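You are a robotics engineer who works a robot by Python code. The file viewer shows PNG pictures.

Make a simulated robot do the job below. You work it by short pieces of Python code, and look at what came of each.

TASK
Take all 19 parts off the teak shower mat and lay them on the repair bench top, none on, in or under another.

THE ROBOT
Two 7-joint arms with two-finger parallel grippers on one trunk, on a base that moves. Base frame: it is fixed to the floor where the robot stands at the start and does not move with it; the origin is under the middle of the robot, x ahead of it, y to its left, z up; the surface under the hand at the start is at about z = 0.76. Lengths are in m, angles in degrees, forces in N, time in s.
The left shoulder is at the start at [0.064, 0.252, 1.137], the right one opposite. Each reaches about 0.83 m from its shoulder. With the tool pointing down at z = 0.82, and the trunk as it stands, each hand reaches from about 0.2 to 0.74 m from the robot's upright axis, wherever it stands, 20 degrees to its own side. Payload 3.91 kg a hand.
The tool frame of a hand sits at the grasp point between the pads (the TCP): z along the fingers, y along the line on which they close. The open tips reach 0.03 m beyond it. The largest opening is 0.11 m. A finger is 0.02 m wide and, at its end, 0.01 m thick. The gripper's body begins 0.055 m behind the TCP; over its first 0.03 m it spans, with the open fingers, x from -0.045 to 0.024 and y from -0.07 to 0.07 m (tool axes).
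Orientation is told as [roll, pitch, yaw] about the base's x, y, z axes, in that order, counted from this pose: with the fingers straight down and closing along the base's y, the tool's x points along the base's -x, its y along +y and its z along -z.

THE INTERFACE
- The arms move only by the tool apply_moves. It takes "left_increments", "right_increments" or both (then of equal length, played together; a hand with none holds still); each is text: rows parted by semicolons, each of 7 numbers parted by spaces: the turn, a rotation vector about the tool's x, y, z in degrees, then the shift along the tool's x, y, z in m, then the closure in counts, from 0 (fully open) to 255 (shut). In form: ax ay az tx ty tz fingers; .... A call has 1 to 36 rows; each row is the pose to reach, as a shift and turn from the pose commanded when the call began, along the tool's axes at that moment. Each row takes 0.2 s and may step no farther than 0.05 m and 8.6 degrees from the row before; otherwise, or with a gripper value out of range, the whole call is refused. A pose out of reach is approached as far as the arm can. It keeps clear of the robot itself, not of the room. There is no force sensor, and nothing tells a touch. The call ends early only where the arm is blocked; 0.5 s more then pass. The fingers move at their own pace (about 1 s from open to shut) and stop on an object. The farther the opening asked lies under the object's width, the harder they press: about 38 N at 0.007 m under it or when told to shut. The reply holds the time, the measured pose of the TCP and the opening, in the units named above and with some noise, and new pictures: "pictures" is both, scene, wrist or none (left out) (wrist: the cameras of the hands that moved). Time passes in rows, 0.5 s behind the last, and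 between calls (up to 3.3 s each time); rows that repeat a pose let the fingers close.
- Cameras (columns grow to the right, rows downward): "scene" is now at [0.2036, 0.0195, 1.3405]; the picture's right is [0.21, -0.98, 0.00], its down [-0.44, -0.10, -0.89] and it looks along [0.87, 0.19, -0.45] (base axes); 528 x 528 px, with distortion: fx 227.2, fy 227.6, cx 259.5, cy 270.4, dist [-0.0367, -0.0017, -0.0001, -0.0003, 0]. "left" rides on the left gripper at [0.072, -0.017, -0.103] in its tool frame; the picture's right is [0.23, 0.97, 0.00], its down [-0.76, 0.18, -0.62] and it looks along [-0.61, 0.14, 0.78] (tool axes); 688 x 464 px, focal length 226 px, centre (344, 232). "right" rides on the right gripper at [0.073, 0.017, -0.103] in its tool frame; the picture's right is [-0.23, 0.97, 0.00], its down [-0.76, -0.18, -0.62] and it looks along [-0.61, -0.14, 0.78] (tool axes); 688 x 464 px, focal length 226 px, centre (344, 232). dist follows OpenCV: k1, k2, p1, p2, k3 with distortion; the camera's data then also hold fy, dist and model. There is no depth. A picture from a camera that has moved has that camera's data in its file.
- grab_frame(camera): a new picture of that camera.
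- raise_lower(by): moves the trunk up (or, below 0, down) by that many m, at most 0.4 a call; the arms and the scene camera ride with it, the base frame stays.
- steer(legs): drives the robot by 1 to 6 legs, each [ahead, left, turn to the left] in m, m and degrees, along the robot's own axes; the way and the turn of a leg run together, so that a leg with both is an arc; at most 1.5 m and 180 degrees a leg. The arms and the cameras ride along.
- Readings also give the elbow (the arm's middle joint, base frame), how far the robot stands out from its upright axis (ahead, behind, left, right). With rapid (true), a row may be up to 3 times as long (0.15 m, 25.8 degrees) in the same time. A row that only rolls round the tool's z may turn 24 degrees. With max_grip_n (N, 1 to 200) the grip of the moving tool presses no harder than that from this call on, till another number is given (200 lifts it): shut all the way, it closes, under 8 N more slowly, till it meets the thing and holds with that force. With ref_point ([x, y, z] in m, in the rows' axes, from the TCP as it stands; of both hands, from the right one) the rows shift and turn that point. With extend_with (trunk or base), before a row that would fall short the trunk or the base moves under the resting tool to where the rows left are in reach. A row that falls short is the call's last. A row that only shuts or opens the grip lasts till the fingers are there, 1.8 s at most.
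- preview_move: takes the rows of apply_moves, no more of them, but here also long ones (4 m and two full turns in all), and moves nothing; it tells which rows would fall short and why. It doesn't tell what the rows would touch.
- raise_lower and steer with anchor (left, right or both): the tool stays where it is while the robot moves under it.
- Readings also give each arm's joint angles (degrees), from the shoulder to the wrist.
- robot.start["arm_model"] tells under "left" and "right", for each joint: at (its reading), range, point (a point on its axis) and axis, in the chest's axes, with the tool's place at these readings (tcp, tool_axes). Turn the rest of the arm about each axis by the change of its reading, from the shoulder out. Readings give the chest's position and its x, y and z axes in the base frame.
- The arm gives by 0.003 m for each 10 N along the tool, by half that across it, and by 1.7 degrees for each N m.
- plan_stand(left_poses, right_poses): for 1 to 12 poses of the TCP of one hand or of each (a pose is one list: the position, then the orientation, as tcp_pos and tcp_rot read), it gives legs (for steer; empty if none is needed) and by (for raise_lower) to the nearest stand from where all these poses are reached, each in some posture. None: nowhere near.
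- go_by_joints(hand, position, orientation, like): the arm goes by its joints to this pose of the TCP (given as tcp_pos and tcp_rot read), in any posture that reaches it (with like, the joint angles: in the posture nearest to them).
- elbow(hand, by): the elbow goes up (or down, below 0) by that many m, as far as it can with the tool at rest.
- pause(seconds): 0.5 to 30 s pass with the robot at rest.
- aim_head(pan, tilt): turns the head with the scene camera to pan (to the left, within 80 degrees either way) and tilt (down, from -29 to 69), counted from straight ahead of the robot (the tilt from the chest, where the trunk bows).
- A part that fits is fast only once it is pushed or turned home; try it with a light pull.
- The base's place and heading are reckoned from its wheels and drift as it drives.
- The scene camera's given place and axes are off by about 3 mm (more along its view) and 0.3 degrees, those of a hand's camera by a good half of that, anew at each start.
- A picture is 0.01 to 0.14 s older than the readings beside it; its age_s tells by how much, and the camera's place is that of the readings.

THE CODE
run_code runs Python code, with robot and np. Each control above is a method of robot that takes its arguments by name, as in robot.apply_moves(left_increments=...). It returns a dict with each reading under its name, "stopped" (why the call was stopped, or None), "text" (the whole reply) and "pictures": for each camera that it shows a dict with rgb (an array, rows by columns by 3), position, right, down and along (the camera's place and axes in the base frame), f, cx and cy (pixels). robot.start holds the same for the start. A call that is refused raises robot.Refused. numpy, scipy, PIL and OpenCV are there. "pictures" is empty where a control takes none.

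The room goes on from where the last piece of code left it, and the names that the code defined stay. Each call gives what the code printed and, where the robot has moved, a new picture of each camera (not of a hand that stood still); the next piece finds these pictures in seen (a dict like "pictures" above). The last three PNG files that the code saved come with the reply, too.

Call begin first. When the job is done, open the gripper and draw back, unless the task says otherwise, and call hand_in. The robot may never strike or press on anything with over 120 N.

Request:
begin()

```text
The code runs in /workdir/runs/start0.
clock: 0.0
left_tcp_pos: [0.26, 0.3456, 1.2515]
left_tcp_rot: [0.2, 0.0, 0.1]
left_opening: 0.11
left_joint angles: [37.0, 118.0, 37.6, 119.7, -38.4, 110.7, -132.8]
left_elbow: [0.0589, 0.5394, 1.3103]
right_tcp_pos: [0.3582, 0.066, 1.2823]
right_tcp_rot: [0.0, 0.1, 0.0]
right_opening: 0.11
right_joint angles: [150.4, -3.4, -68.2, 73.3, -60.3, 115.2, -90.0]
right_elbow: [0.332, -0.2059, 1.3297]
trunk travel left (down, up): [-0.4, 0.114]
robot x, y, heading: [0.0006, 0.0017, -0.1]
stands out: [0.422, 0.291, 0.617, 0.312]
chest position: [0.0455, -0.0003, 1.1462]
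chest axes: [[0.8926, 0.0, -0.4508], [0.0, 1.0, 0.0], [0.4508, 0.0, 0.8926]]
head pan, tilt: [12.3, 26.7]
at 0 s; pictures: scene, right, left
```

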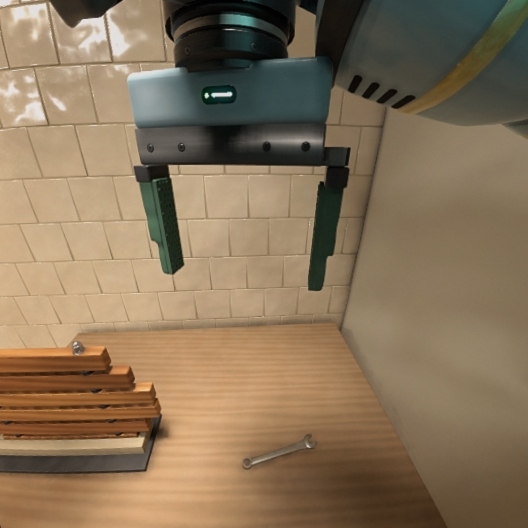

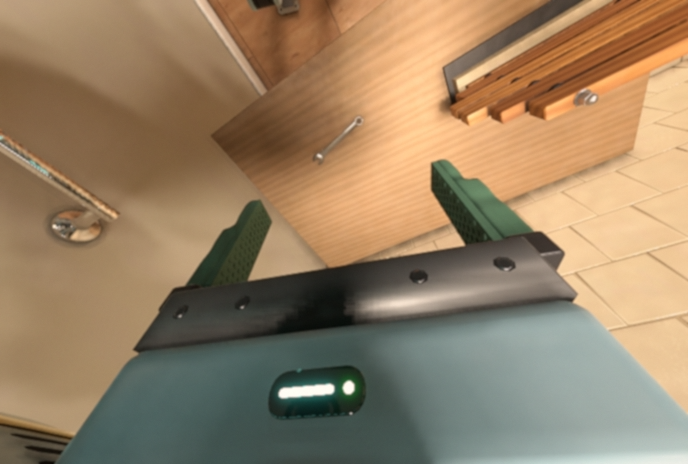

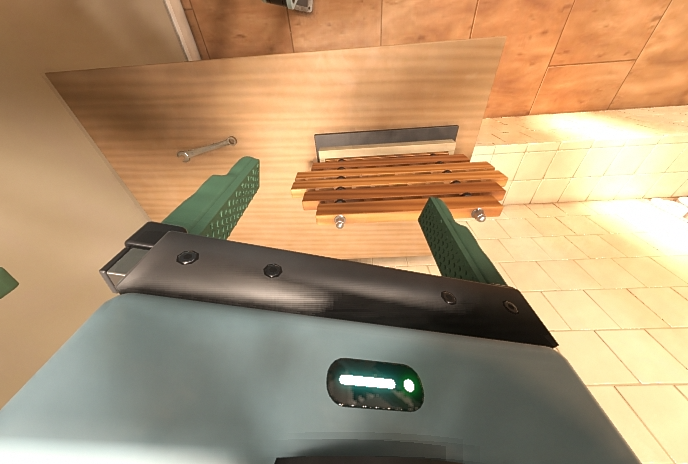

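```python
import json
for k,v in robot.start.items():
    if k!='pictures': print(k, v)
for k,p in robot.start['pictures'].items():
    print(k,{a:b for a,b in p.items() if a!='rgb'})
r=robot.aim_head(pan=35,tilt=40)
print(r['text'])
from PIL import Image
Image.fromarray(r['pictures']['scene']['rgb']).resize((1056,1056),Image.LANCZOS).save('a.png')
```

```text
stopped None
text clock: 0.0
left_tcp_pos: [0.26, 0.3456, 1.2515]
left_tcp_rot: [0.2, 0.0, 0.1]
left_opening: 0.11
left_joint angles: [37.0, 118.0, 37.6, 119.7, -38.4, 110.7, -132.8]
left_elbow: [0.0589, 0.5394, 1.3103]
right_tcp_pos: [0.3582, 0.066, 1.2823]
right_tcp_rot: [0.0, 0.1, 0.0]
right_opening: 0.11
right_joint angles: [150.4, -3.4, -68.2, 73.3, -60.3, 115.2, -90.0]
right_elbow: [0.332, -0.2059, 1.3297]
trunk travel left (down, up): [-0.4, 0.114]
robot x, y, heading: [0.0006, 0.0017, -0.1]
stands out: [0.422, 0.291, 0.617, 0.312]
chest position: [0.0455, -0.0003, 1.1462]
chest axes: [[0.8926, 0.0, -0.4508], [0.0, 1.0, 0.0], [0.4508, 0.0, 0.8926]]
head pan, tilt: [12.3, 26.7]
clock 0.0
left_tcp_pos [0.26, 0.3456, 1.2515]
left_tcp_rot [0.2, 0.0, 0.1]
left_opening 0.11
left_joint angles [37.0, 118.0, 37.6, 119.7, -38.4, 110.7, -132.8]
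left_elbow [0.0589, 0.5394, 1.3103]
right_tcp_pos [0.3582, 0.066, 1.2823]
right_tcp_rot [0.0, 0.1, 0.0]
right_opening 0.11
right_joint angles [150.4, -3.4, -68.2, 73.3, -60.3, 115.2, -90.0]
right_elbow [0.332, -0.2059, 1.3297]
trunk travel left (down, up) [-0.4, 0.114]
robot x, y, heading [0.0006, 0.0017, -0.1]
stands out [0.422, 0.291, 0.617, 0.312]
chest position [0.0455, -0.0003, 1.1462]
chest axes [[0.8926, 0.0, -0.4508], [0.0, 1.0, 0.0], [0.4508, 0.0, 0.8926]]
head pan, tilt [12.3, 26.7]
arm_model {'left': {'at': [36.98, 117.95, 37.62, 119.72, -38.38, 110.71, -132.78], 'range': [[-66.0, 170.0], [-23.0, 147.0], [-147.0, 147.0], [2.0, 144.0], [-164.0, 164.0], [-115.0, 115.0], [-172.0, 172.0]], 'point': [[0.02, 0.182, 0.0], [0.02, 0.252, 0.0], [-0.0082, 0.3402, 0.0374], [-0.0646, 0.5374, 0.1518], [-0.0273, 0.4887, 0.2343], [0.0579, 0.3453, 0.3601], [0.0827, 0.3453, 0.311]], 'axis': [[0.0, -1.0, 0.0], [0.7988, 0.0, 0.6016], [0.282, -0.8833, -0.3744], [0.9085, 0.3713, -0.1917], [-0.4076, 0.6864, -0.6023], [0.6551, 0.6793, 0.3308], [-0.4509, 0.0001, 0.8926]], 'slides': [False, False, False, False, False, False, False], 'tcp': [0.1435, 0.3453, 0.1905], 'tool_axes': [[-0.8926, -0.0002, -0.4509], [-0.0001, 1.0, -0.0002], [0.4509, -0.0001, -0.8926]]}, 'right': {'at': [150.35, -3.37, -68.25, 73.31, -60.34, 115.16, -89.98], 'range': [[-66.0, 170.0], [-23.0, 147.0], [-147.0, 147.0], [2.0, 144.0], [-164.0, 164.0], [-115.0, 115.0], [-172.0, 172.0]], 'point': [[0.02, -0.182, 0.0], [0.02, -0.252, 0.0], [0.0693, -0.2461, 0.0866], [0.1739, -0.2046, 0.2928], [0.1721, -0.1219, 0.3539], [0.1319, 0.0671, 0.4331], [0.1567, 0.0671, 0.384]], 'axis': [[0.0, -1.0, 0.0], [0.8691, 0.0, -0.4946], [0.4938, 0.0589, 0.8676], [-0.7964, -0.37, 0.4784], [-0.1926, 0.905, 0.3793], [-0.8923, -0.0007, -0.4515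], [0.4515, 0.0003, -0.8923]], 'slides': [False, False, False, False, False, False, False], 'tcp': [0.2177, 0.0672, 0.2636], 'tool_axes': [[-0.8923, -0.0004, -0.4515], [-0.0004, 1.0, 0.0001], [0.4515, 0.0003, -0.8923]]}}
scene {'position': array([0.2036, 0.0195, 1.3405]), 'right': array([ 0.213, -0.977,  0.   ]), 'down': array([-0.4391, -0.0957, -0.8933]), 'along': array([ 0.8728,  0.1903, -0.4494]), 'f': 227.2, 'cx': 259.5, 'cy': 270.4, 'fy': 227.6, 'dist': array([-0.0367, -0.0017, -0.0001, -0.0003,  0.    ]), 'model': 'radial', 'age_s': 0.047}
right {'position': array([0.2847, 0.084 , 1.3867]), 'right': array([0.2271, 0.9738, 0.0014]), 'down': array([ 0.7614, -0.1785,  0.6232]), 'along': array([ 0.6073, -0.1405, -0.782 ]), 'f': 225.8, 'cx': 344.0, 'cy': 232.0, 'age_s': 0.046}
left {'position': array([0.1878, 0.3286, 1.3543]), 'right': array([-0.2273,  0.9738,  0.0012]), 'down': array([0.762 , 0.1771, 0.6228]), 'along': array([ 0.6063,  0.1424, -0.7823]), 'f': 225.8, 'cx': 344.0, 'cy': 232.0, 'age_s': 0.042}
clock: 1.1
left_tcp_pos: [0.26, 0.3455, 1.2515]
left_tcp_rot: [0.2, 0.0, 0.1]
left_opening: 0.11
left_joint angles: [37.0, 117.9, 37.6, 119.7, -38.4, 110.7, -132.8]
left_elbow: [0.0589, 0.5394, 1.3103]
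right_tcp_pos: [0.3582, 0.0659, 1.2823]
right_tcp_rot: [0.0, 0.1, 0.0]
right_opening: 0.11
right_joint angles: [150.4, -3.4, -68.2, 73.3, -60.3, 115.2, -90.0]
right_elbow: [0.332, -0.2059, 1.3297]
trunk travel left (down, up): [-0.4, 0.114]
robot x, y, heading: [0.0006, 0.0017, -0.1]
stands out: [0.422, 0.291, 0.617, 0.312]
chest position: [0.0455, -0.0003, 1.1462]
chest axes: [[0.8926, 0.0, -0.4508], [0.0, 1.0, 0.0], [0.4508, 0.0, 0.8926]]
head pan, tilt: [22.1, 32.4]
cut short: leg 1
at 1 s; pictures: scene, a.png
```

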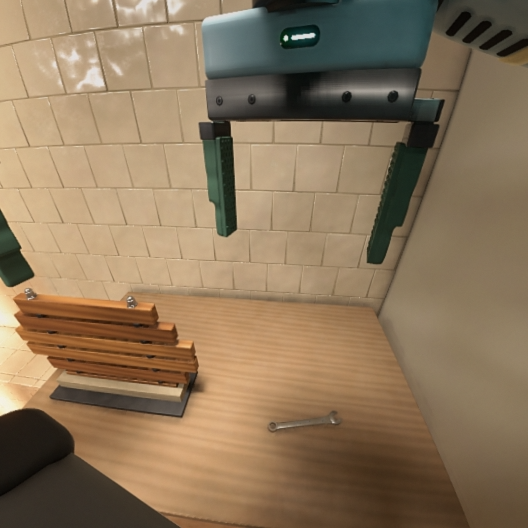

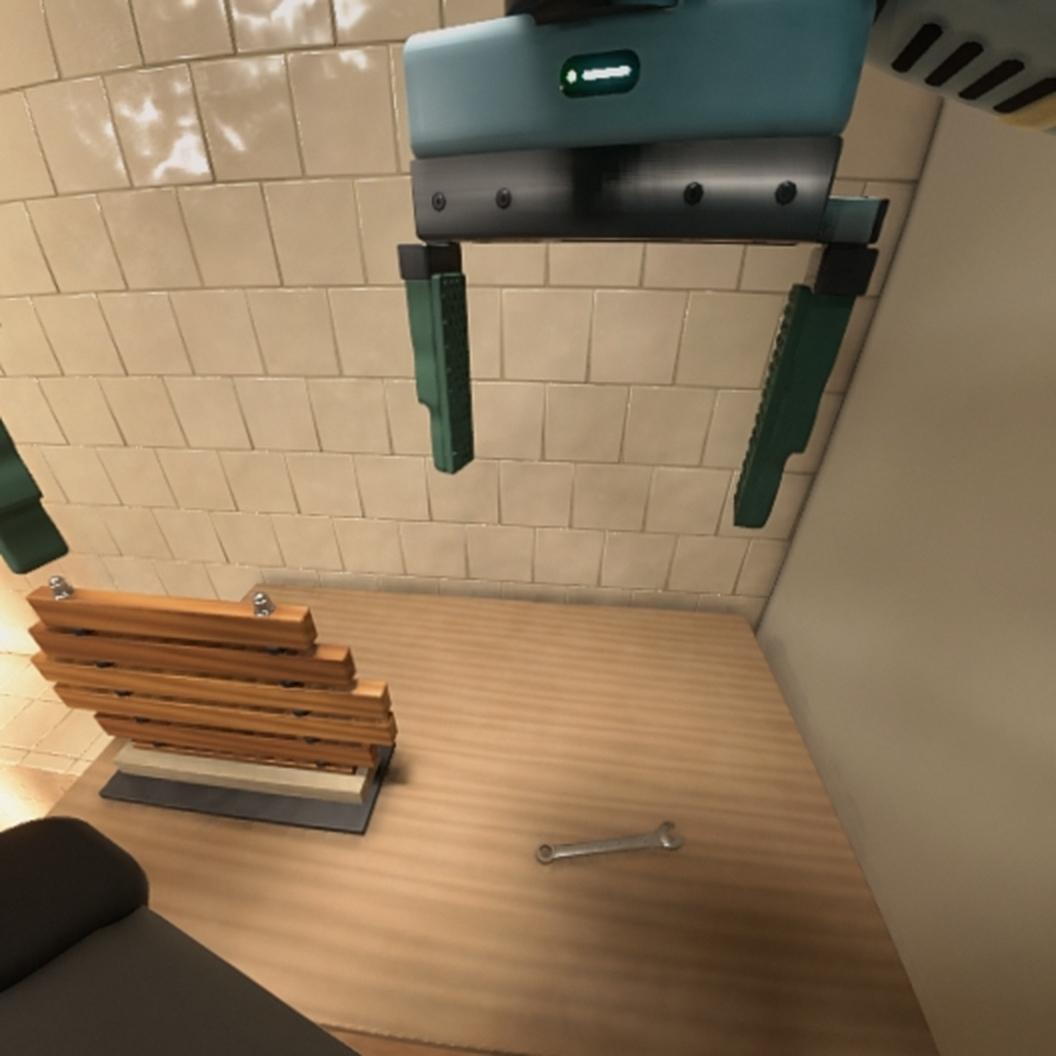

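```python
import cv2, time
from scipy.spatial.transform import Rotation as Rot
from PIL import Image, ImageDraw
R0=np.diag([-1.,1,-1])
def Rm(rot): return Rot.from_euler('xyz',rot,degrees=True).as_matrix()@R0
def rpy(R): return Rot.from_matrix(R@R0.T).as_euler('xyz',degrees=True)
ST={}
def upd(r):
    for k,v in r.items():
        if k not in('pictures','text'): ST[k]=v
    return r
upd(r)
def ray(p,u,v):
    x=(u-p['cx'])/p['f']; y=(v-p['cy'])/p.get('fy',p['f'])
    if 'dist' in p:
        K=np.array([[p['f'],0,p['cx']],[0,p.get('fy',p['f']),p['cy']],[0,0,1.]])
        x,y=cv2.undistortPoints(np.array([[[u,v]]],float),K,np.array(p['dist'],float))[0,0]
    d=np.array(p['right'])*x+np.array(p['down'])*y+np.array(p['along'])
    return np.array(p['position']),d/np.linalg.norm(d)
def onz(p,u,v,z):
    o,d=ray(p,u,v); return o+d*(z-o[2])/d[2]
def proj(p,P):
    P=np.atleast_2d(P)-p['position']
    c=np.stack([P@p['right'],P@p['down'],P@p['along']],1)
    K=np.array([[p['f'],0,p['cx']],[0,p.get('fy',p['f']),p['cy']],[0,0,1.]])
    return cv2.projectPoints(c,np.zeros(3),np.zeros(3),K,np.array(p.get('dist',np.zeros(5)),float))[0][:,0]
def tri(obs):
    A=np.zeros((3,3));b=np.zeros(3);rs=[]
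    for p,u,v in obs:
        o,d=ray(p,u,v);M=np.eye(3)-np.outer(d,d);A+=M;b+=M@o;rs.append((o,M))
    X=np.linalg.solve(A,b)
    return X,[round(float(np.linalg.norm(M@(X-o))),4) for o,M in rs]
def crop(p,box,s,fn,grid=20):
    im=Image.fromarray(p['rgb']).crop(box); im=im.resize((im.width*s,im.height*s),Image.BICUBIC)
    d=ImageDraw.Draw(im)
    if grid:
        for u in range((box[0]//grid+1)*grid,box[2],grid):
            x=(u-box[0]+.5)*s; d.line([x,0,x,8],fill=(0,255,255)); d.text((x+2,8),str(u),fill=(0,255,255))
        for v in range((box[1]//grid+1)*grid,box[3],grid):
            y=(v-box[1]+.5)*s; d.line([0,y,8,y],fill=(0,255,255)); d.text((10,y-5),str(v),fill=(0,255,255))
    im.save(fn); return im
np.set_printoptions(precision=4,suppress=True)
S0=robot.start['pictures']; S1=seen['scene']
crop(S1,(0,270,220,430),5,'a.png')
crop(S0['left'],(280,110,520,240),5,'b.png')
print(tri([(S0['left'],340,222),(S0['right'],587,98),(S1,131,301),(S0['scene'],77,346)]))
print(tri([(S0['left'],480,215),(S1,30,293)]))
print(tri([(S0['left'],233,141),(S0['right'],359,121),(S1,272,426),(S0['scene'],247,463)]))
```

```text
(array([0.399, 0.37 , 1.064]), [0.0038, 0.0022, 0.0023, 0.0036])
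(array([0.3375, 0.5831, 1.061 ]), [0.0034, 0.0034])
(array([0.4262, 0.0946, 0.7639]), [0.0036, 0.0038, 0.0026, 0.0019])
at 1 s; pictures: a.png, b.png
```

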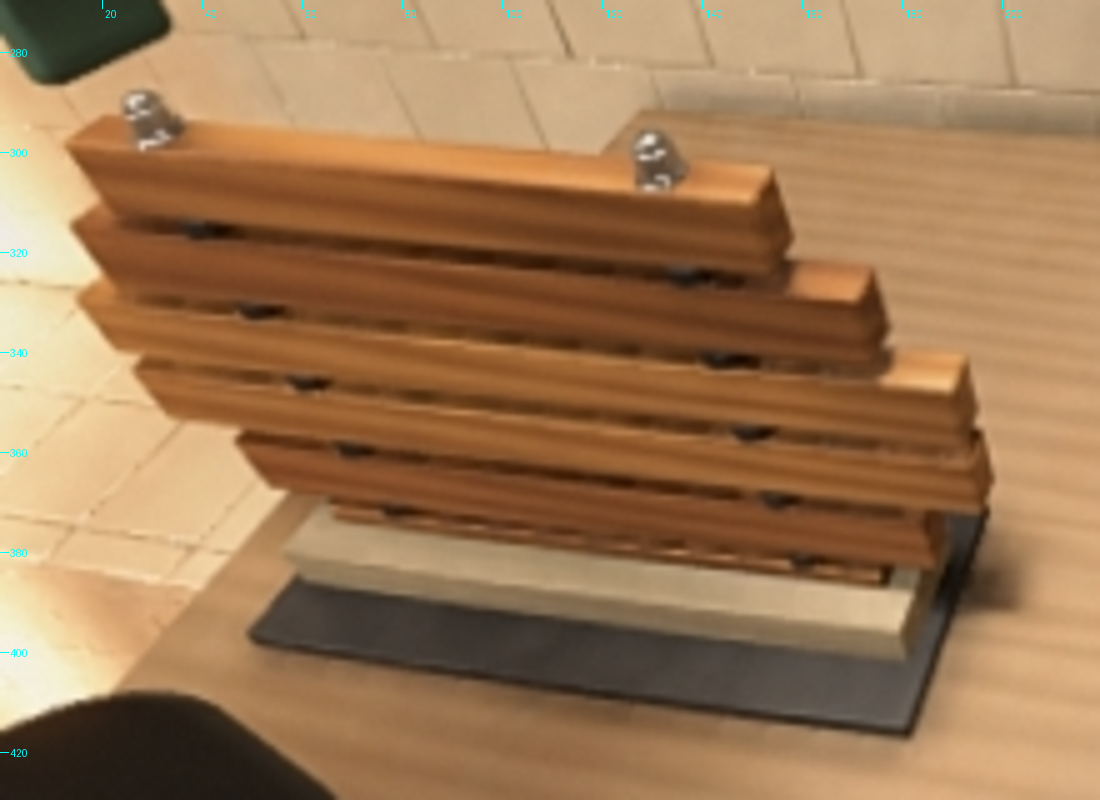

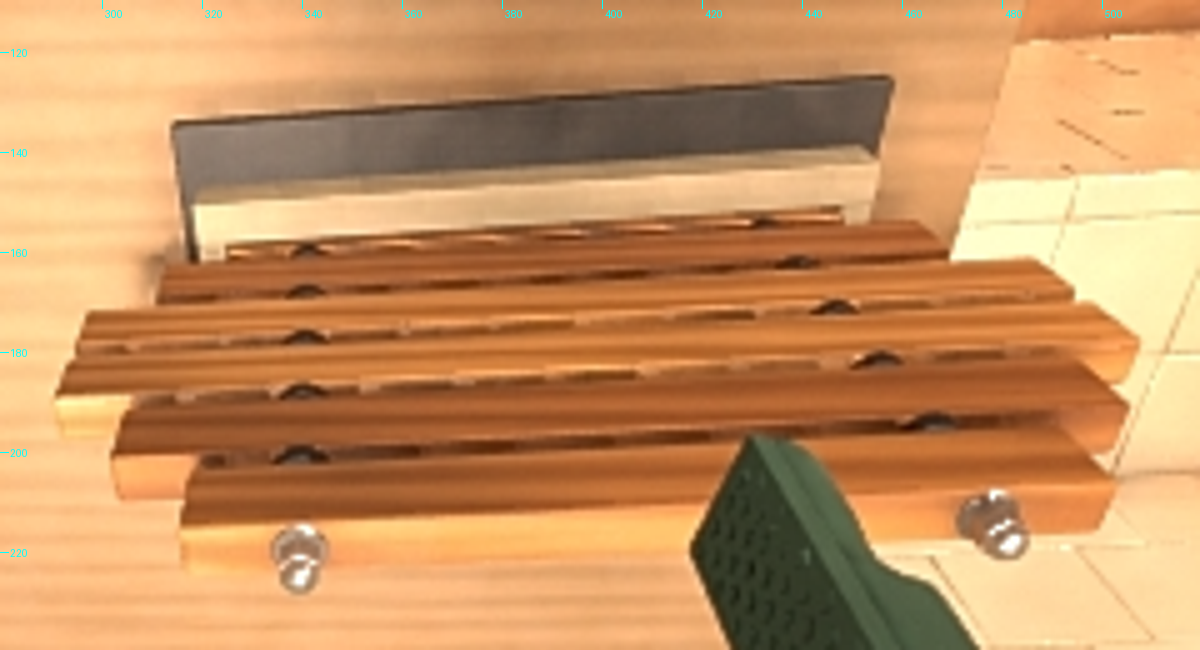

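```python
L=S0['left'];Rr=S0['right']
for n,(p,u,v) in dict(fl=(L,506,37),fr=(L,46,73),fr2=(Rr,211,135),br=(Rr,329,268),bl=(Rr,634,151),br2=(S1,375,308),bl2=(S1,128,292),br3=(S0['scene'],337,323),
  plate1=(L,314,134),plate2=(L,458,125),plate1s=(S1,181,416),plate2s=(S1,49,397),plate3=(S1,197,371),sp1=(S1,272,426),sp2=(S1,335,418)).items():
    print(n,onz(p,u,v,0.76))
print('top slat corners')
print(tri([(L,316,214.5),(S1,151,309.5)]))
print(tri([(L,502.5,205),(S1,13,298)]))
print(tri([(L,290.5,188.5),(S1,190,348)]))
print(tri([(L,318,150),(S1,181,387.5)]))
print(tri([(L,314,134),(S1,181,416)]))
```

```text
fl [0.091  0.6386 0.76  ]
fr [ 0.3675 -0.2876  0.76  ]
fr2 [ 0.3721 -0.2962  0.76  ]
br [ 0.9397 -0.1305  0.76  ]
bl [0.6754 0.8171 0.76  ]
br2 [ 0.9502 -0.1286  0.76  ]
bl2 [0.6723 0.8126 0.76  ]
br3 [ 0.9489 -0.1284  0.76  ]
plate1 [0.3604 0.2926 0.76  ]
plate2 [0.2598 0.6322 0.76  ]
plate1s [0.3676 0.303  0.76  ]
plate2s [0.2658 0.6451 0.76  ]
plate3 [0.482  0.3372 0.76  ]
sp1 [0.4293 0.0973 0.76  ]
sp2 [ 0.4999 -0.0344  0.76  ]
top slat corners
(array([0.4032, 0.3313, 1.0507]), [0.0042, 0.0042])
(array([0.3167, 0.6119, 1.0543]), [0.0039, 0.0039])
(array([0.4173, 0.2744, 0.9575]), [0.0033, 0.0033])
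(array([0.3861, 0.3098, 0.827 ]), [0.0117, 0.0117])
(array([0.3583, 0.2936, 0.7792]), [0.0034, 0.0034])
at 1 s; pictures: none, as the robot has not moved
```

```python
print([m for m in dir(robot) if not m.startswith('_')])
CMD={}; GR={'left':0,'right':0}
def meas(h): return np.array(ST[h+'_tcp_pos'],float),Rm(ST[h+'_tcp_rot'])
def sync(h): CMD[h]=meas(h)
sync('left');sync('right')
def cnt(w): return int(round(np.clip(255*(1-w/0.11),0,255)))
def mkrows(h,wps,step=0.03,astep=7.5):
    # wps: list of (pos,R,grip[,n]) ; returns list of absolute rows
    p,R=CMD[h]; g=GR[h]; out=[]
    for w in wps:
        p1=p if w[0] is None else np.array(w[0],float); R1=R if w[1] is None else w[1]; g1=g if w[2] is None else w[2]
        rv=Rot.from_matrix(R.T@R1).as_rotvec()
        n=max(1,int(np.ceil(np.linalg.norm(p1-p)/step-1e-6)),int(np.ceil(np.degrees(np.linalg.norm(rv))/astep-1e-6)))
        if len(w)>3: n=max(n,w[3])
        for i in range(1,n+1):
            out.append((p+(p1-p)*i/n,R@Rot.from_rotvec(rv*i/n).as_matrix(),g1))
        p,R,g=p1,R1,g1
    return out
def rowtxt(h,rows):
    p0,Ra=CMD[h]; t=[]
    for p,R,g in rows:
        rv=np.degrees(Rot.from_matrix(Ra.T@R).as_rotvec()); d=Ra.T@(p-p0)
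        t.append('%.3f %.3f %.3f %.5f %.5f %.5f %d'%(*rv,*d,g))
    return '; '.join(t)
def brief(h):
    p,R=meas(h); pc,Rc=CMD[h]
    return f"{h} t={ST['clock']} pos={p} rot={ST[h+'_tcp_rot']} open={ST[h+'_opening']} err_mm={np.round((p-pc)*1000,1)} errdeg={np.round(np.degrees(Rot.from_matrix(R@Rc.T).as_rotvec()),1)} q={ST[h+'_joint angles']} elb={ST[h+'_elbow']}"
def run(h,rows,pictures=None,quiet=False,**kw):
    r=None
    for i in range(0,len(rows),36):
        ch=rows[i:i+36]
        a={h+'_increments':rowtxt(h,ch)}; a.update(kw)
        if pictures and i+36>=len(rows): a['pictures']=pictures
        r=upd(robot.apply_moves(**a))
        CMD[h]=(ch[-1][0].copy(),ch[-1][1].copy()); GR[h]=ch[-1][2]
        extra=[l for l in r['text'].split('\n') if l.split(':')[0] not in robot.start]
        if r['stopped'] or extra:
            print('!!',r['stopped'],extra); print(brief(h))
            if r['stopped'] or any('short' in e for e in extra):
                sync(h); raise RuntimeError('move stopped')
    if not quiet: print(brief(h))
    return r
def mv(h,p=None,R=None,g=None,step=0.03,astep=7.5,n=1,**kw):
    return run(h,mkrows(h,[(p,R,g,n)],step,astep),**kw)
def prev(h,wps,step=0.045,astep=8):
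    rows=mkrows(h,wps,step,astep)
    if len(rows)>36: rows=mkrows(h,wps,1,170)
    r=robot.preview_move(**{h+'_increments':rowtxt(h,rows)}); return r['text']
print(prev('left',[([0.399,0.37,1.2],Rm([0,0,16.5]),0),([0.399,0.37,1.09],None,0)]))
print(prev('right',[([0.35,-0.05,1.15],Rm([0,0,0]),0)]))
```

```text
['Refused', 'start']
every row is in reach
every row is in reach
at 1 s; pictures: scene
```

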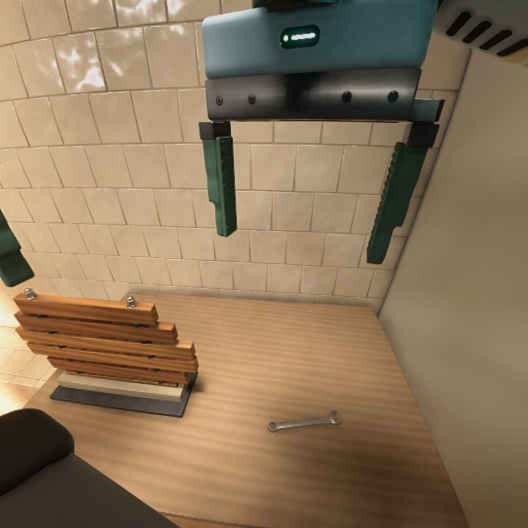

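```python
mv('right',[0.44,0.08,1.2],Rm([0,0,0]))
mv('left',[0.34,0.40,1.22],Rm([0,0,10]))
ims=[]
for pan,tilt in [(70,25),(-60,35),(0,65)]:
    r=upd(robot.aim_head(pan=pan,tilt=tilt)); print(r['head pan, tilt'],r['stopped'])
    ims.append(r['pictures']['scene'])
Image.fromarray(np.hstack([p['rgb'] for p in ims])).save('a.png')
print(ST['stands out'])
```

```text
!! None ["right joints allow a turn about the tool's z of: [210.0, -70.0]"]
right t=2.5 pos=[0.4378 0.0812 1.2016] rot=[0.0, 0.1, 0.0] open=0.11 err_mm=[-2.2  1.2  1.6] errdeg=[0.  0.1 0. ] q=[145.2, -3.7, -81.6, 68.8, -64.9, 105.3, -102.0] elb=[0.3515, -0.2016, 1.299]
right t=2.5 pos=[0.4378 0.0812 1.2016] rot=[0.0, 0.1, 0.0] open=0.11 err_mm=[-2.2  1.2  1.6] errdeg=[0.  0.1 0. ] q=[145.2, -3.7, -81.6, 68.8, -64.9, 105.3, -102.0] elb=[0.3515, -0.2016, 1.299]
!! None ["left joints allow a turn about the tool's z of: [40.0, -330.0]"]
left t=3.7 pos=[0.341  0.3992 1.2182] rot=[-0.2, 0.3, 10.0] open=0.11 err_mm=[ 1.  -0.8 -1.8] errdeg=[-0.2  0.3  0. ] q=[29.7, 118.7, 27.9, 110.2, -50.6, 105.3, -137.8] elb=[0.0823, 0.5383, 1.311]
left t=3.7 pos=[0.341  0.3992 1.2182] rot=[-0.2, 0.3, 10.0] open=0.11 err_mm=[ 1.  -0.8 -1.8] errdeg=[-0.2  0.3  0. ] q=[29.7, 118.7, 27.9, 110.2, -50.6, 105.3, -137.8] elb=[0.0823, 0.5383, 1.311]
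[69.9, 25.0] None
[-60.0, 35.1] None
[0.0, 65.0] None
[0.483, 0.291, 0.617, 0.31]
at 9 s; pictures: scene, right, left, a.png
```

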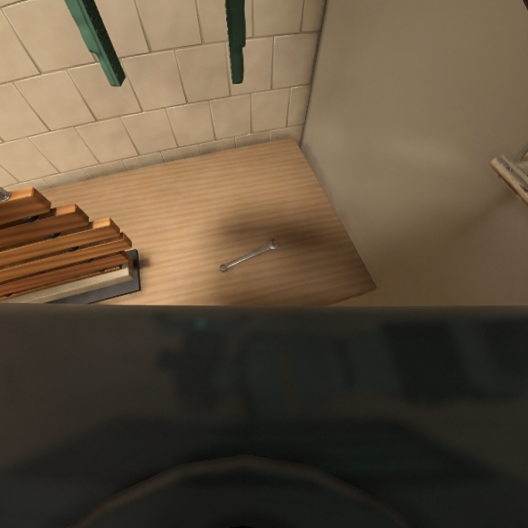

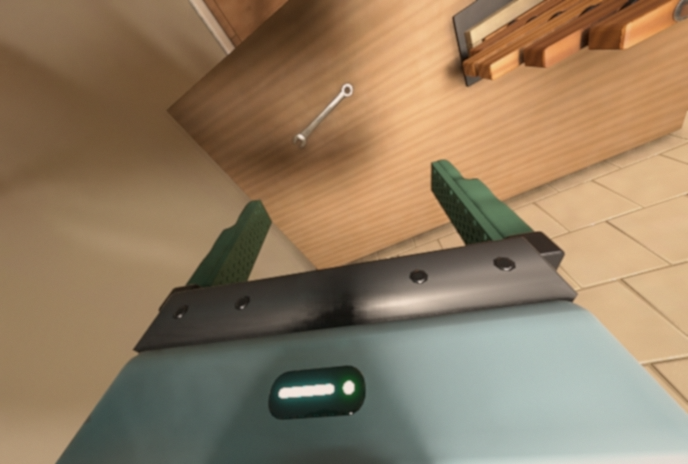

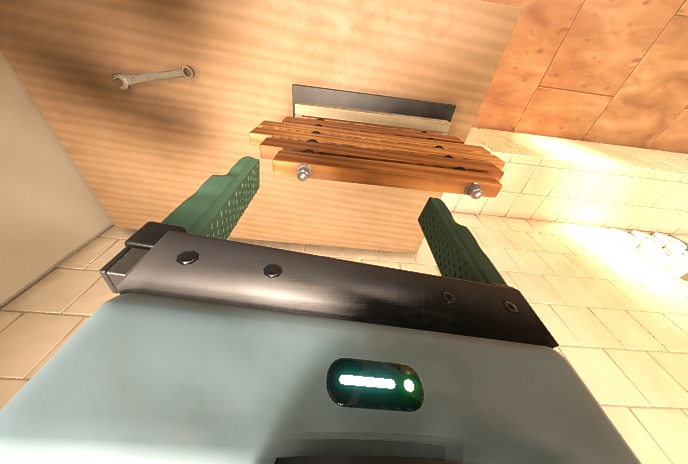

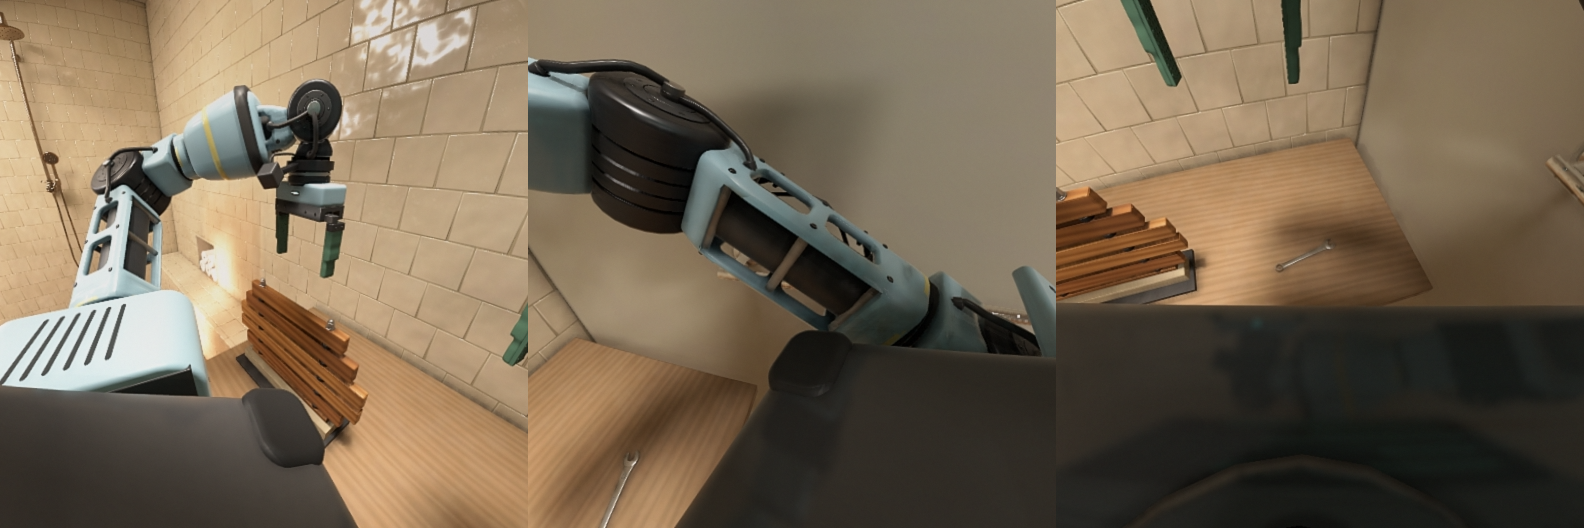

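```python
def run(h,rows,pictures=None,quiet=False,**kw):
    r=None
    for i in range(0,len(rows),36):
        ch=rows[i:i+36]
        a={h+'_increments':rowtxt(h,ch)}; a.update(kw)
        if pictures and i+36>=len(rows): a['pictures']=pictures
        r=upd(robot.apply_moves(**a))
        CMD[h]=(ch[-1][0].copy(),ch[-1][1].copy()); GR[h]=ch[-1][2]
        extra=[l for l in r['text'].split('\n') if l.split(':')[0] not in robot.start and 'joints allow' not in l]
        if r['stopped'] or extra:
            print('!!',r['stopped'],extra); print(brief(h))
            if r['stopped'] or any('short' in e for e in extra):
                sync(h); raise RuntimeError('move stopped')
    if not quiet: print(brief(h))
    return r
print(brief('left'));print(brief('right'))
mv('left',[0.22,0.55,1.25],Rm([0,0,80]))
r=mv('left',[0.2,0.57,1.25],Rm([0,0,165]),pictures='wrist')
```

```text
left t=9.4 pos=[0.341  0.3987 1.218 ] rot=[-0.2, 0.2, 9.9] open=0.11 err_mm=[ 1.  -1.3 -2. ] errdeg=[-0.2  0.2 -0.1] q=[29.7, 118.7, 28.0, 110.3, -50.7, 105.1, -137.7] elb=[0.0823, 0.5383, 1.311]
right t=9.4 pos=[0.4378 0.0812 1.2019] rot=[0.0, 0.1, 0.0] open=0.11 err_mm=[-2.2  1.2  1.9] errdeg=[0.  0.1 0. ] q=[145.4, -3.7, -81.5, 68.8, -64.9, 105.3, -101.9] elb=[0.3532, -0.2013, 1.2993]
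left t=11.9 pos=[0.2224 0.55   1.2499] rot=[0.0, 0.3, 79.9] open=0.11 err_mm=[ 2.4  0.  -0.1] errdeg=[-0.3  0.1 -0.1] q=[65.4, 137.3, -22.0, 100.9, -48.4, 105.6, -108.5] elb=[-0.0629, 0.4831, 1.3384]
left t=14.8 pos=[0.1997 0.5704 1.2489] rot=[-0.1, 0.0, 165.1] open=0.11 err_mm=[-0.3  0.4 -1.1] errdeg=[ 0.1 -0.   0.1] q=[66.6, 141.5, -28.0, 99.5, -48.0, 103.6, -30.4] elb=[-0.078, 0.468, 1.3487]
at 15 s; pictures: scene, left
```

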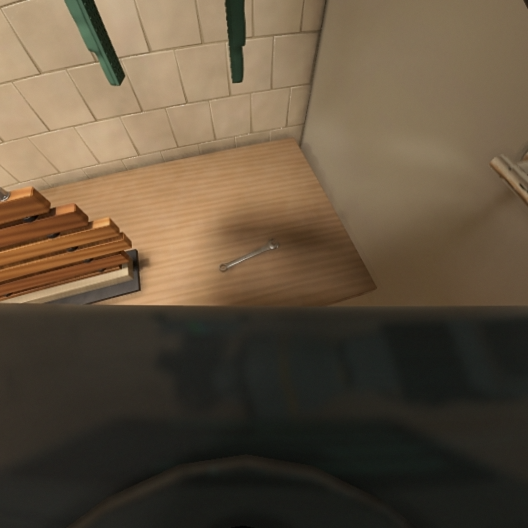

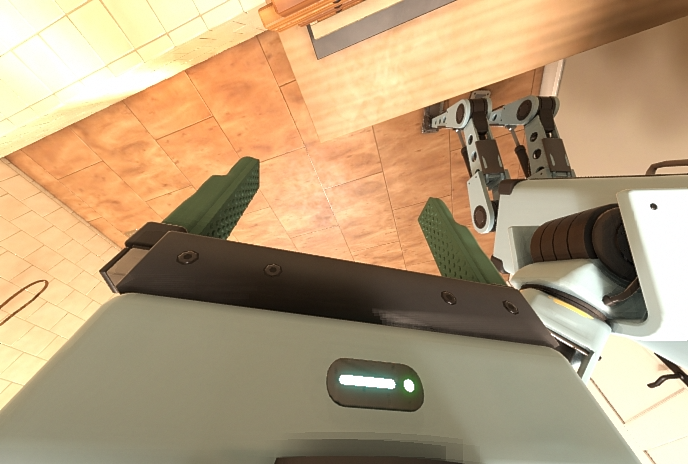

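```python
mv('left',[0.3,0.45,1.25],Rm([0,0,10]))
upd(robot.aim_head(pan=15,tilt=35))
r=upd(robot.steer(legs=[[-0.11,0.19,0],[0,0,16.5]]))
print(r['text']); sync('left'); sync('right')
```

```text
left t=19.5 pos=[0.3    0.4502 1.2489] rot=[-0.2, 0.1, 9.8] open=0.11 err_mm=[ 0.   0.2 -1.1] errdeg=[-0.2  0.1 -0.2] q=[48.4, 126.8, 6.2, 106.5, -46.5, 105.7, -152.8] elb=[0.0181, 0.5191, 1.3365]
clock: 24.2
left_tcp_pos: [0.0466, 0.7024, 1.2498]
left_tcp_rot: [-0.2, 0.1, 26.6]
left_opening: 0.11
left_joint angles: [48.5, 126.8, 6.2, 106.5, -46.5, 105.7, -152.6]
left_elbow: [-0.2436, 0.6858, 1.335]
right_tcp_pos: [0.2854, 0.3884, 1.2021]
right_tcp_rot: [0.0, 0.0, 16.8]
right_opening: 0.11
right_joint angles: [145.3, -3.7, -81.6, 68.8, -64.9, 105.3, -101.9]
right_elbow: [0.2823, 0.0961, 1.3018]
trunk travel left (down, up): [-0.401, 0.114]
robot x, y, heading: [-0.111, 0.1856, 16.7]
stands out: [0.484, 0.291, 0.593, 0.311]
chest position: [-0.0679, 0.1984, 1.1456]
chest axes: [[0.8551, 0.2575, -0.45], [-0.2882, 0.9576, 0.0002], [0.431, 0.1296, 0.893]]
head pan, tilt: [15.0, 35.1]
at 24 s; pictures: scene, right, left
```

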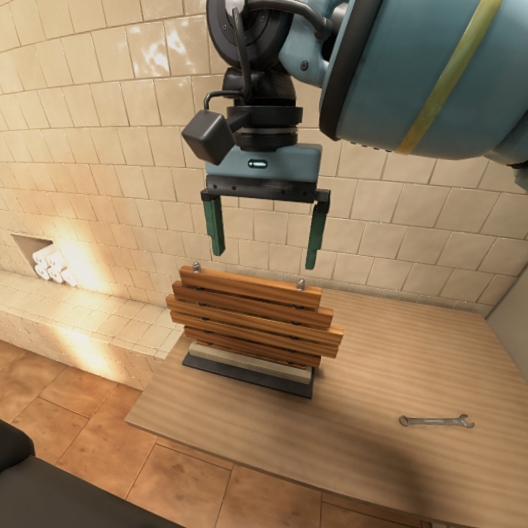

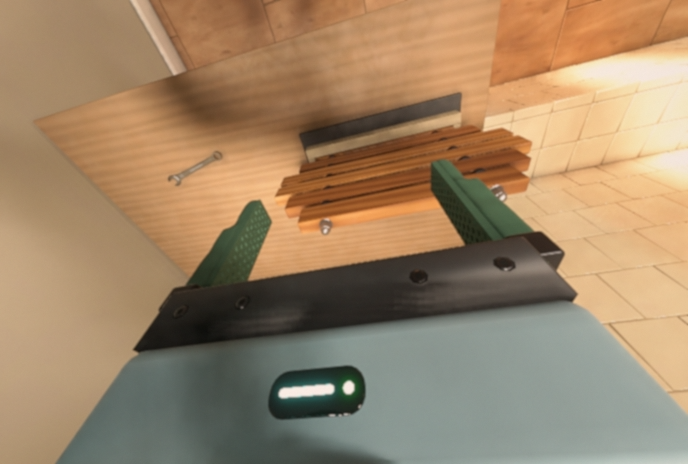

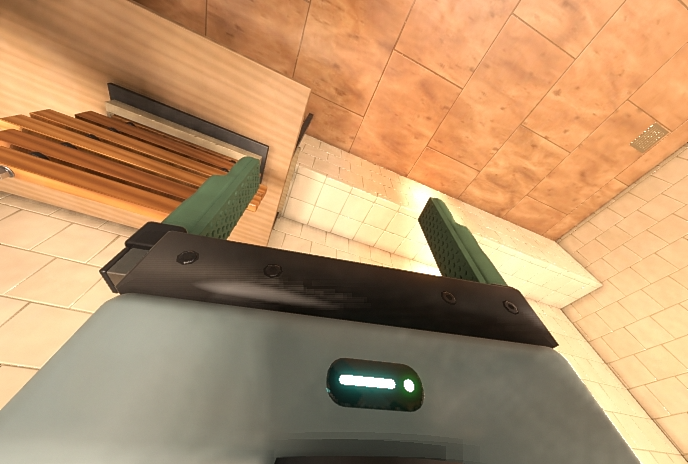

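```python
TH=16.7
W=Rot.from_euler('z',TH,degrees=True).as_matrix()   # W axes in base
def toW(p):
    q=dict(p)
    for k in('position','right','down','along'): q[k]=W.T@np.array(p[k])
    return q
def meas(h): return W.T@np.array(ST[h+'_tcp_pos'],float),W.T@Rm(ST[h+'_tcp_rot'])
def brief(h):
    p,R=meas(h); pc,Rc=CMD[h]
    return f"{h} t={ST['clock']} pos={p} rot={np.round(rpy(R),1)} open={ST[h+'_opening']} err_mm={np.round((p-pc)*1000,1)} errdeg={np.round(np.degrees(Rot.from_matrix(R@Rc.T).as_rotvec()),1)} q={ST[h+'_joint angles']} elb={np.round(W.T@ST[h+'_elbow'],2)}"
sync('left');sync('right')
def grab(c):
    r=robot.grab_frame(camera=c); upd(r); return toW(r['pictures'][c])
AM=robot.start['arm_model']
def chest():
    return W.T@np.array(ST['chest position']), W.T@np.array(ST['chest axes']).T
def fk(h,q,full=False):
    m=AM[h]; R=np.eye(3); t=np.zeros(3); pts=[]
    for i in range(7):
        ax=np.array(m['axis'][i]); pt=np.array(m['point'][i])
        pts.append(R@pt+t)
        Ri=Rot.from_rotvec(ax/np.linalg.norm(ax)*np.radians(q[i]-m['at'][i])).as_matrix()
        t=t+R@(pt-Ri@pt); R=R@Ri
    cp,cR=chest()
    P=cp+cR@(R@np.array(m['tcp'])+t); RR=cR@R@np.array(m['tool_axes']).T
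    if full: return P,RR,np.array([cp+cR@x for x in pts])
    return P,RR
for h in('left','right'):
    P,RR=fk(h,ST[h+'_joint angles']); print(P,rpy(RR),brief(h))
from scipy.optimize import least_squares
def ik(h,p,R,q0,w=1e-4):
    rg=np.array(AM[h]['range']); q0=np.clip(np.array(q0,float),rg[:,0]+1,rg[:,1]-1)
    def f(q):
        P,RR=fk(h,q); return np.r_[(P-p)*5,Rot.from_matrix(RR@R.T).as_rotvec(),w*(q-q0)*0.1]
    s=least_squares(f,q0,bounds=(rg[:,0],rg[:,1]),max_nfev=60)
    return s.x,np.linalg.norm(s.fun[:6])
def iks(h,p,R,n=25,seed=0):
    rg=np.array(AM[h]['range']); rs=np.random.RandomState(seed); out=[]
    for i in range(n):
        q,e=ik(h,np.array(p),R,rg[:,0]+(rg[:,1]-rg[:,0])*(0.15+0.7*rs.rand(7)))
        if e<2e-3: out.append((np.minimum(q-rg[:,0],rg[:,1]-q).min(),q,fk(h,q,True)[2][3]))
    out.sort(key=lambda x:-x[0]); return out
def show(h,p,R,k=4):
    print(h,p,np.round(rpy(R)))
    for m,q,e in iks(h,p,R)[:k]: print('  ',round(m),np.round(q),np.round(e,2))
t0=time.time()
show('left',[0.49,0.24,1.085],Rm([0,0,0]))
show('left',[0.49,0.46,1.085],Rm([0,0,0]))
show('right',[0.49,0.24,1.085],Rm([0,0,0]))
show('right',[0.4,-0.05,1.0],Rm([0,0,0]))
print(time.time()-t0)
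```

```text
[0.2455 0.6595 1.2488] [-0.1362 -0.0366  9.9189] left t=24.2 pos=[0.2465 0.6594 1.2498] rot=[-0.2  0.1  9.9] open=0.11 err_mm=[0. 0. 0.] errdeg=[0. 0. 0.] q=[48.5, 126.8, 6.2, 106.5, -46.5, 105.7, -152.6] elb=[-0.04  0.73  1.33]
[0.3849 0.29   1.2017] [ 0.0004 -0.0089  0.0135] right t=24.2 pos=[0.385  0.29   1.2021] rot=[0.  0.  0.1] open=0.11 err_mm=[0. 0. 0.] errdeg=[0. 0. 0.] q=[145.3, -3.7, -81.6, 68.8, -64.9, 105.3, -101.9] elb=[0.3  0.01 1.3 ]
left [0.49, 0.24, 1.085] [0. 0. 0.]
   24 [ 139.   11. -100.   74.  -67.   91. -119.] [0.32 0.5  1.26]
   21 [ 136.   11.  -96.   74.  -71.   94. -118.] [0.32 0.5  1.25]
   10 [ 126.   11.  -79.   74.   95. -105.   65.] [0.34 0.5  1.19]
   8 [ 123.   10.  -75.   74.   92. -107.   65.] [0.34 0.49 1.18]
left [0.49, 0.46, 1.085] [0. 0. 0.]
   11 [ 129.   42.  -84.   89.  -81.  104. -132.] [0.27 0.66 1.2 ]
   10 [ 128.   42.  -82.   89.  -82.  105. -132.] [0.27 0.66 1.19]
   9 [-43. 138.  84.  89. 105. -98.  47.] [0.26 0.66 1.23]
   5 [ 121.   41.  -73.   89.  -87.  110. -131.] [0.28 0.66 1.17]
right [0.49, 0.24, 1.085] [0. 0. 0.]
   24 [ 140.    1. -102.   64.  -64.   90. -119.] [ 0.32 -0.02  1.26]
   23 [ 138.    1.  -98.   64.  -68.   92. -118.] [ 0.32 -0.02  1.25]
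   10 [ 126.    1.  -78.   64.   93. -105.   65.] [ 0.34 -0.02  1.19]
   9 [ 125.    0.  -76.   64.   92. -106.   65.] [ 0.34 -0.02  1.19]
right [0.4, -0.05, 1.0] [0. 0. 0.]
   21 [-40. 126.  71. 115. 102. -85.  58.] [ 0.21 -0.3   1.21]
   15 [ 155.   49. -129.  115.  109.  -73.   55.] [ 0.21 -0.28  1.27]
   14 [ 113.   55.  -76.  115.  -87.  101. -119.] [ 0.23 -0.3   1.13]
   14 [-22. 133.  47. 115. 111. -71.  54.] [ 0.21 -0.27  1.28]
20.92986822128296
at 24 s; pictures: none, as the robot has not moved
```

```python
mv('right',[0.42,0.0,1.12],Rm([0,0,0]))
mv('left',[0.47,0.35,1.2],Rm([0,0,0]))
mv('left',[0.49,0.24,1.13],Rm([0,0,0]))
V={}
V['A0']=grab('left')
crop(V['A0'],(250,100,450,260),5,'a.png')
```

```text
right t=26.8 pos=[ 0.421  -0.0015  1.1172] rot=[0.1 0.  0.2] open=0.11 err_mm=[ 1.  -1.5 -2.8] errdeg=[0.1 0.  0.2] q=[137.9, 43.8, -88.3, 102.8, -71.1, 102.1, -118.7] elb=[ 0.25 -0.25  1.23]
!! None ['left hand out of reach, approached as far as the arm can: row 12 (row 12: joint 2 at its end (1 is at the shoulder); short by 0.022 m and 1.0 degrees)']
left t=30.0 pos=[0.441  0.3904 1.2053] rot=[-0.3 -0.1  1.6] open=0.11 err_mm=[-29.   40.4   5.3] errdeg=[-0.3 -0.1  1.6] q=[-34.3, 146.7, 92.4, 86.8, -65.7, 108.9, -120.2] elb=[0.26 0.62 1.28]
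Traceback (most recent call last):
  File "code9", line 3, in <module>
    mv('left',[0.47,0.35,1.2],Rm([0,0,0]))
    ~~^^^^^^^^^^^^^^^^^^^^^^^^^^^^^^^^^^^^
  File "code4", line 46, in mv
    return run(h,mkrows(h,[(p,R,g,n)],step,astep),**kw)
  File "code6", line 14, in run
    sync(h); raise RuntimeError('move stopped')
             ^^^^^^^^^^^^^^^^^^^^^^^^^^^^^^^^^^
RuntimeError: move stopped
at 30 s; pictures: scene, right, left
```

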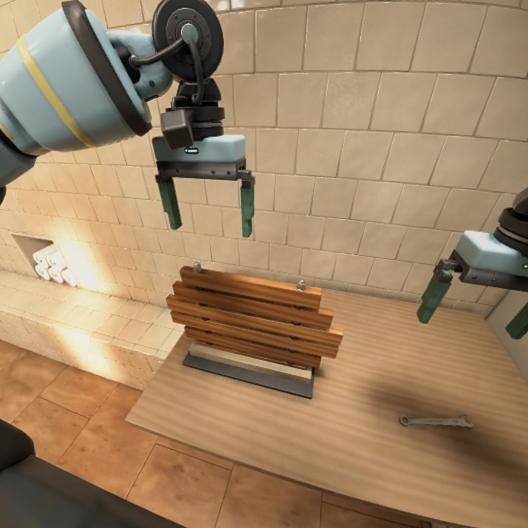

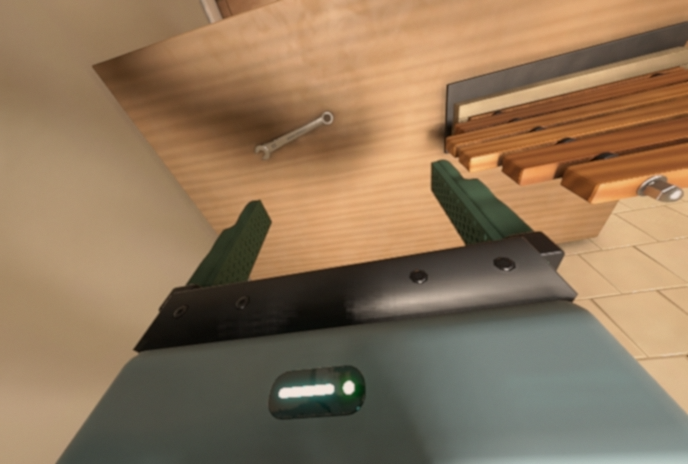

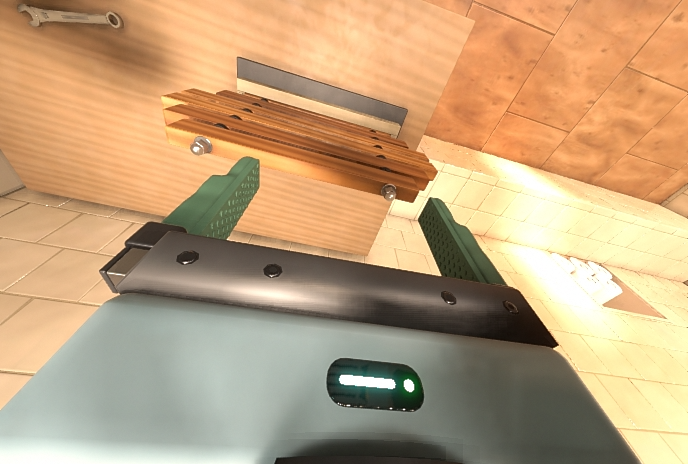

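```python
r=upd(robot.raise_lower(by=0.11)); print(r['text']); sync('left'); sync('right')
mv('left',[0.36,0.58,1.28],Rm([0,0,0]))
show('left',[0.36,0.58,1.22],Rm([0,0,0]),6)
def gj(h,p,R,like=None):
    a=dict(hand=h,position=[float(x) for x in W@np.array(p)],orientation=[float(x) for x in rpy(W@R)])
    if like is not None: a['like']=[float(x) for x in like]
    r=upd(robot.go_by_joints(**a)); CMD[h]=(np.array(p,float),R.copy())
    extra=[l for l in r['text'].split('\n') if l.split(':')[0] not in robot.start and 'joints allow' not in l]
    print(r['stopped'],extra); print(brief(h))
    if r['stopped']: sync(h); raise RuntimeError('gj stopped')
    return r
```

```text
clock: 31.9
left_tcp_pos: [0.2243, 0.478, 1.4491]
left_tcp_rot: [-0.9, -17.3, 18.9]
left_opening: 0.11
left_joint angles: [-32.9, 146.6, 89.3, 85.8, -64.3, 107.5, -121.7]
left_elbow: [-0.0359, 0.6372, 1.4749]
right_tcp_pos: [0.4051, 0.1224, 1.2279]
right_tcp_rot: [-0.1, 0.1, 16.8]
right_opening: 0.11
right_joint angles: [105.5, 36.3, -71.6, 89.9, -84.1, 112.6, -124.3]
right_elbow: [0.2896, -0.1367, 1.3011]
trunk travel left (down, up): [-0.511, 0.004]
robot x, y, heading: [-0.1108, 0.1857, 16.7]
stands out: [0.528, 0.28, 0.478, 0.503]
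chest position: [-0.1194, 0.1835, 1.2582]
chest axes: [[0.9465, 0.2854, -0.1507], [-0.2887, 0.9574, 0.0], [0.1443, 0.0435, 0.9886]]
head pan, tilt: [15.0, 35.1]
the left hand was carried 0.089 m aside
left t=34.3 pos=[0.3591 0.581  1.2828] rot=[-0.3 -0.2 -0. ] open=0.11 err_mm=[-0.9  1.   2.8] errdeg=[-0.3 -0.2 -0. ] q=[-39.5, 121.4, 69.5, 95.3, -66.8, 104.3, -144.3] elb=[0.1  0.73 1.38]
left [0.36, 0.58, 1.22] [0. 0. 0.]
   22 [-27. 125.  43. 102. 118. -87.  33.] [0.09 0.72 1.41]
   18 [-43. 119.  65. 102. 110. -97.  37.] [0.1  0.74 1.36]
   14 [-18. 133.  27. 102. 126. -78.  27.] [0.08 0.7  1.46]
   10 [-16. 137.  21. 102. 131. -74.  24.] [0.08 0.68 1.48]
   7 [ -14.  140.   17.  101.  -45.   71. -159.] [0.08 0.67 1.49]
   6 [155. -17. 141. 101.  36.  65. 134.] [0.15 0.38 1.52]
at 34 s; pictures: scene, right, left
```

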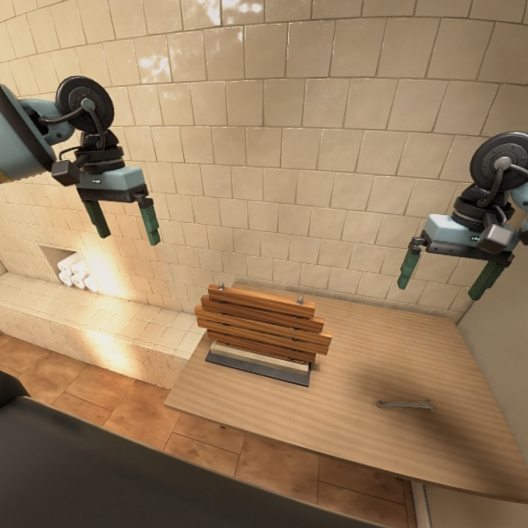

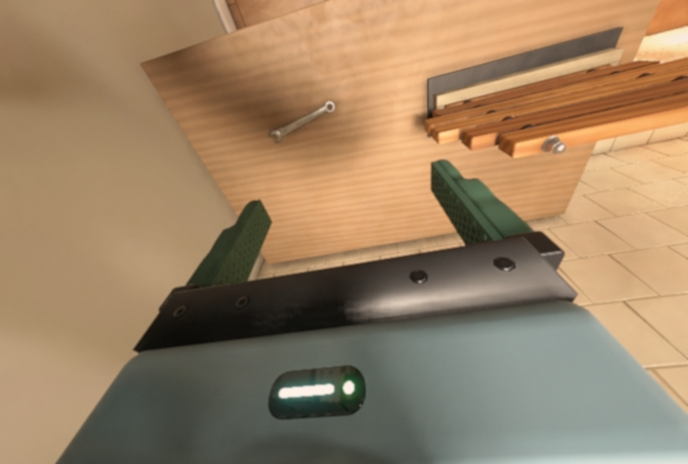

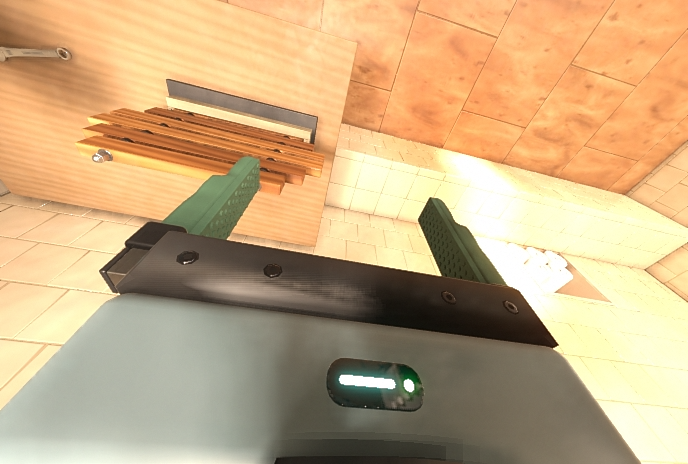

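```python
for p in ([0.49,0.24,1.085],[0.49,0.46,1.085],[0.45,0.4,1.2],[0.49,0.35,0.85],[0.49,0.35,1.12],[0.55,-0.1,0.82],[0.33,0.3,0.79]):
    for q0 in ([110,25,-70,75,-80,100,-120],[100,25,-60,75,100,-100,60]):
        q,e=ik('left',np.array(p),Rm([0,0,0]),q0); print(p,np.round(q),round(e,4))
```

```text
[0.49, 0.24, 1.085] [  97.    7.  -86.   61.  -93.   94. -126.] 0.0
[0.49, 0.24, 1.085] [  92.    6.  -75.   61.   77. -100.   53.] 0.0
[0.49, 0.46, 1.085] [  96.   36.  -84.   77.  -93.   95. -140.] 0.0
[0.49, 0.46, 1.085] [ 91.  36. -76.  77.  82. -99.  40.] 0.0
[0.45, 0.4, 1.2] [ 105.   32.  -79.   83.  -85.  106. -128.] 0.0
[0.45, 0.4, 1.2] [ 101.   31.  -72.   83.   91. -110.   52.] 0.0
[0.49, 0.35, 0.85] [  77.   16.  -93.   57. -103.   72. -137.] 0.0
[0.49, 0.35, 0.85] [ 72.  16. -83.  57.  69. -77.  42.] 0.0
[0.49, 0.35, 1.12] [  99.   23.  -83.   72.  -91.   98. -130.] 0.0
[0.49, 0.35, 1.12] [  95.   22.  -76.   72.   83. -102.   49.] 0.0
[0.55, -0.1, 0.82] [  71.  -23.  -90.   30. -115.   46. -122.] 0.8885
[0.55, -0.1, 0.82] [ 71. -23. -90.  30.  65. -46.  58.] 0.8885
[0.33, 0.3, 0.79] [  68.   23. -100.   90. -119.   70. -106.] 0.0
[0.33, 0.3, 0.79] [ 59.  24. -87.  90.  54. -78.  69.] 0.0
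at 34 s; pictures: none, as the robot has not moved
```

```python
q,e=ik('left',np.array([0.36,0.58,1.22]),Rm([0,0,0]),[105,45,-75,90,-80,100,-130]); print(q,e)
gj('left',[0.38,0.52,1.22],Rm([0,0,0]),like=[105,45,-75,95,-80,105,-135])
r=upd(robot.steer(legs=[[0.04,0.07,0]])); sync('left'); sync('right')
print(W.T@np.r_[ST['robot x, y, heading'][:2],0],ST['robot x, y, heading'],r['stopped']); print(brief('left'));print(brief('right'))
```

```text
[ 110.695    63.0579  -80.285   101.493   -79.4867  109.5129 -139.3278] 9.826148720599728e-06
None []
left t=40.5 pos=[0.3791 0.5195 1.2199] rot=[-0.1 -0.3 -0.1] open=0.11 err_mm=[-0.9 -0.5 -0.1] errdeg=[-0.1 -0.3 -0.1] q=[109.6, 54.6, -79.0, 100.3, -79.3, 108.5, -131.9] elb=[0.17 0.72 1.31]
[-0.0124  0.2822  0.    ] [-0.093, 0.2667, 16.6] None
left t=42.2 pos=[0.4208 0.5922 1.2187] rot=[-0.2  0.1 -0. ] open=0.11 err_mm=[0. 0. 0.] errdeg=[0. 0. 0.] q=[109.6, 54.4, -79.1, 99.9, -79.2, 108.7, -132.0] elb=[0.2  0.78 1.31]
right t=42.2 pos=[0.4611 0.0733 1.2307] rot=[-0.2 -0.1  0.1] open=0.11 err_mm=[0. 0. 0.] errdeg=[0. 0. 0.] q=[104.0, 36.0, -70.4, 89.8, -85.0, 113.1, -124.5] elb=[ 0.27 -0.14  1.3 ]
at 42 s; pictures: scene, right, left
```

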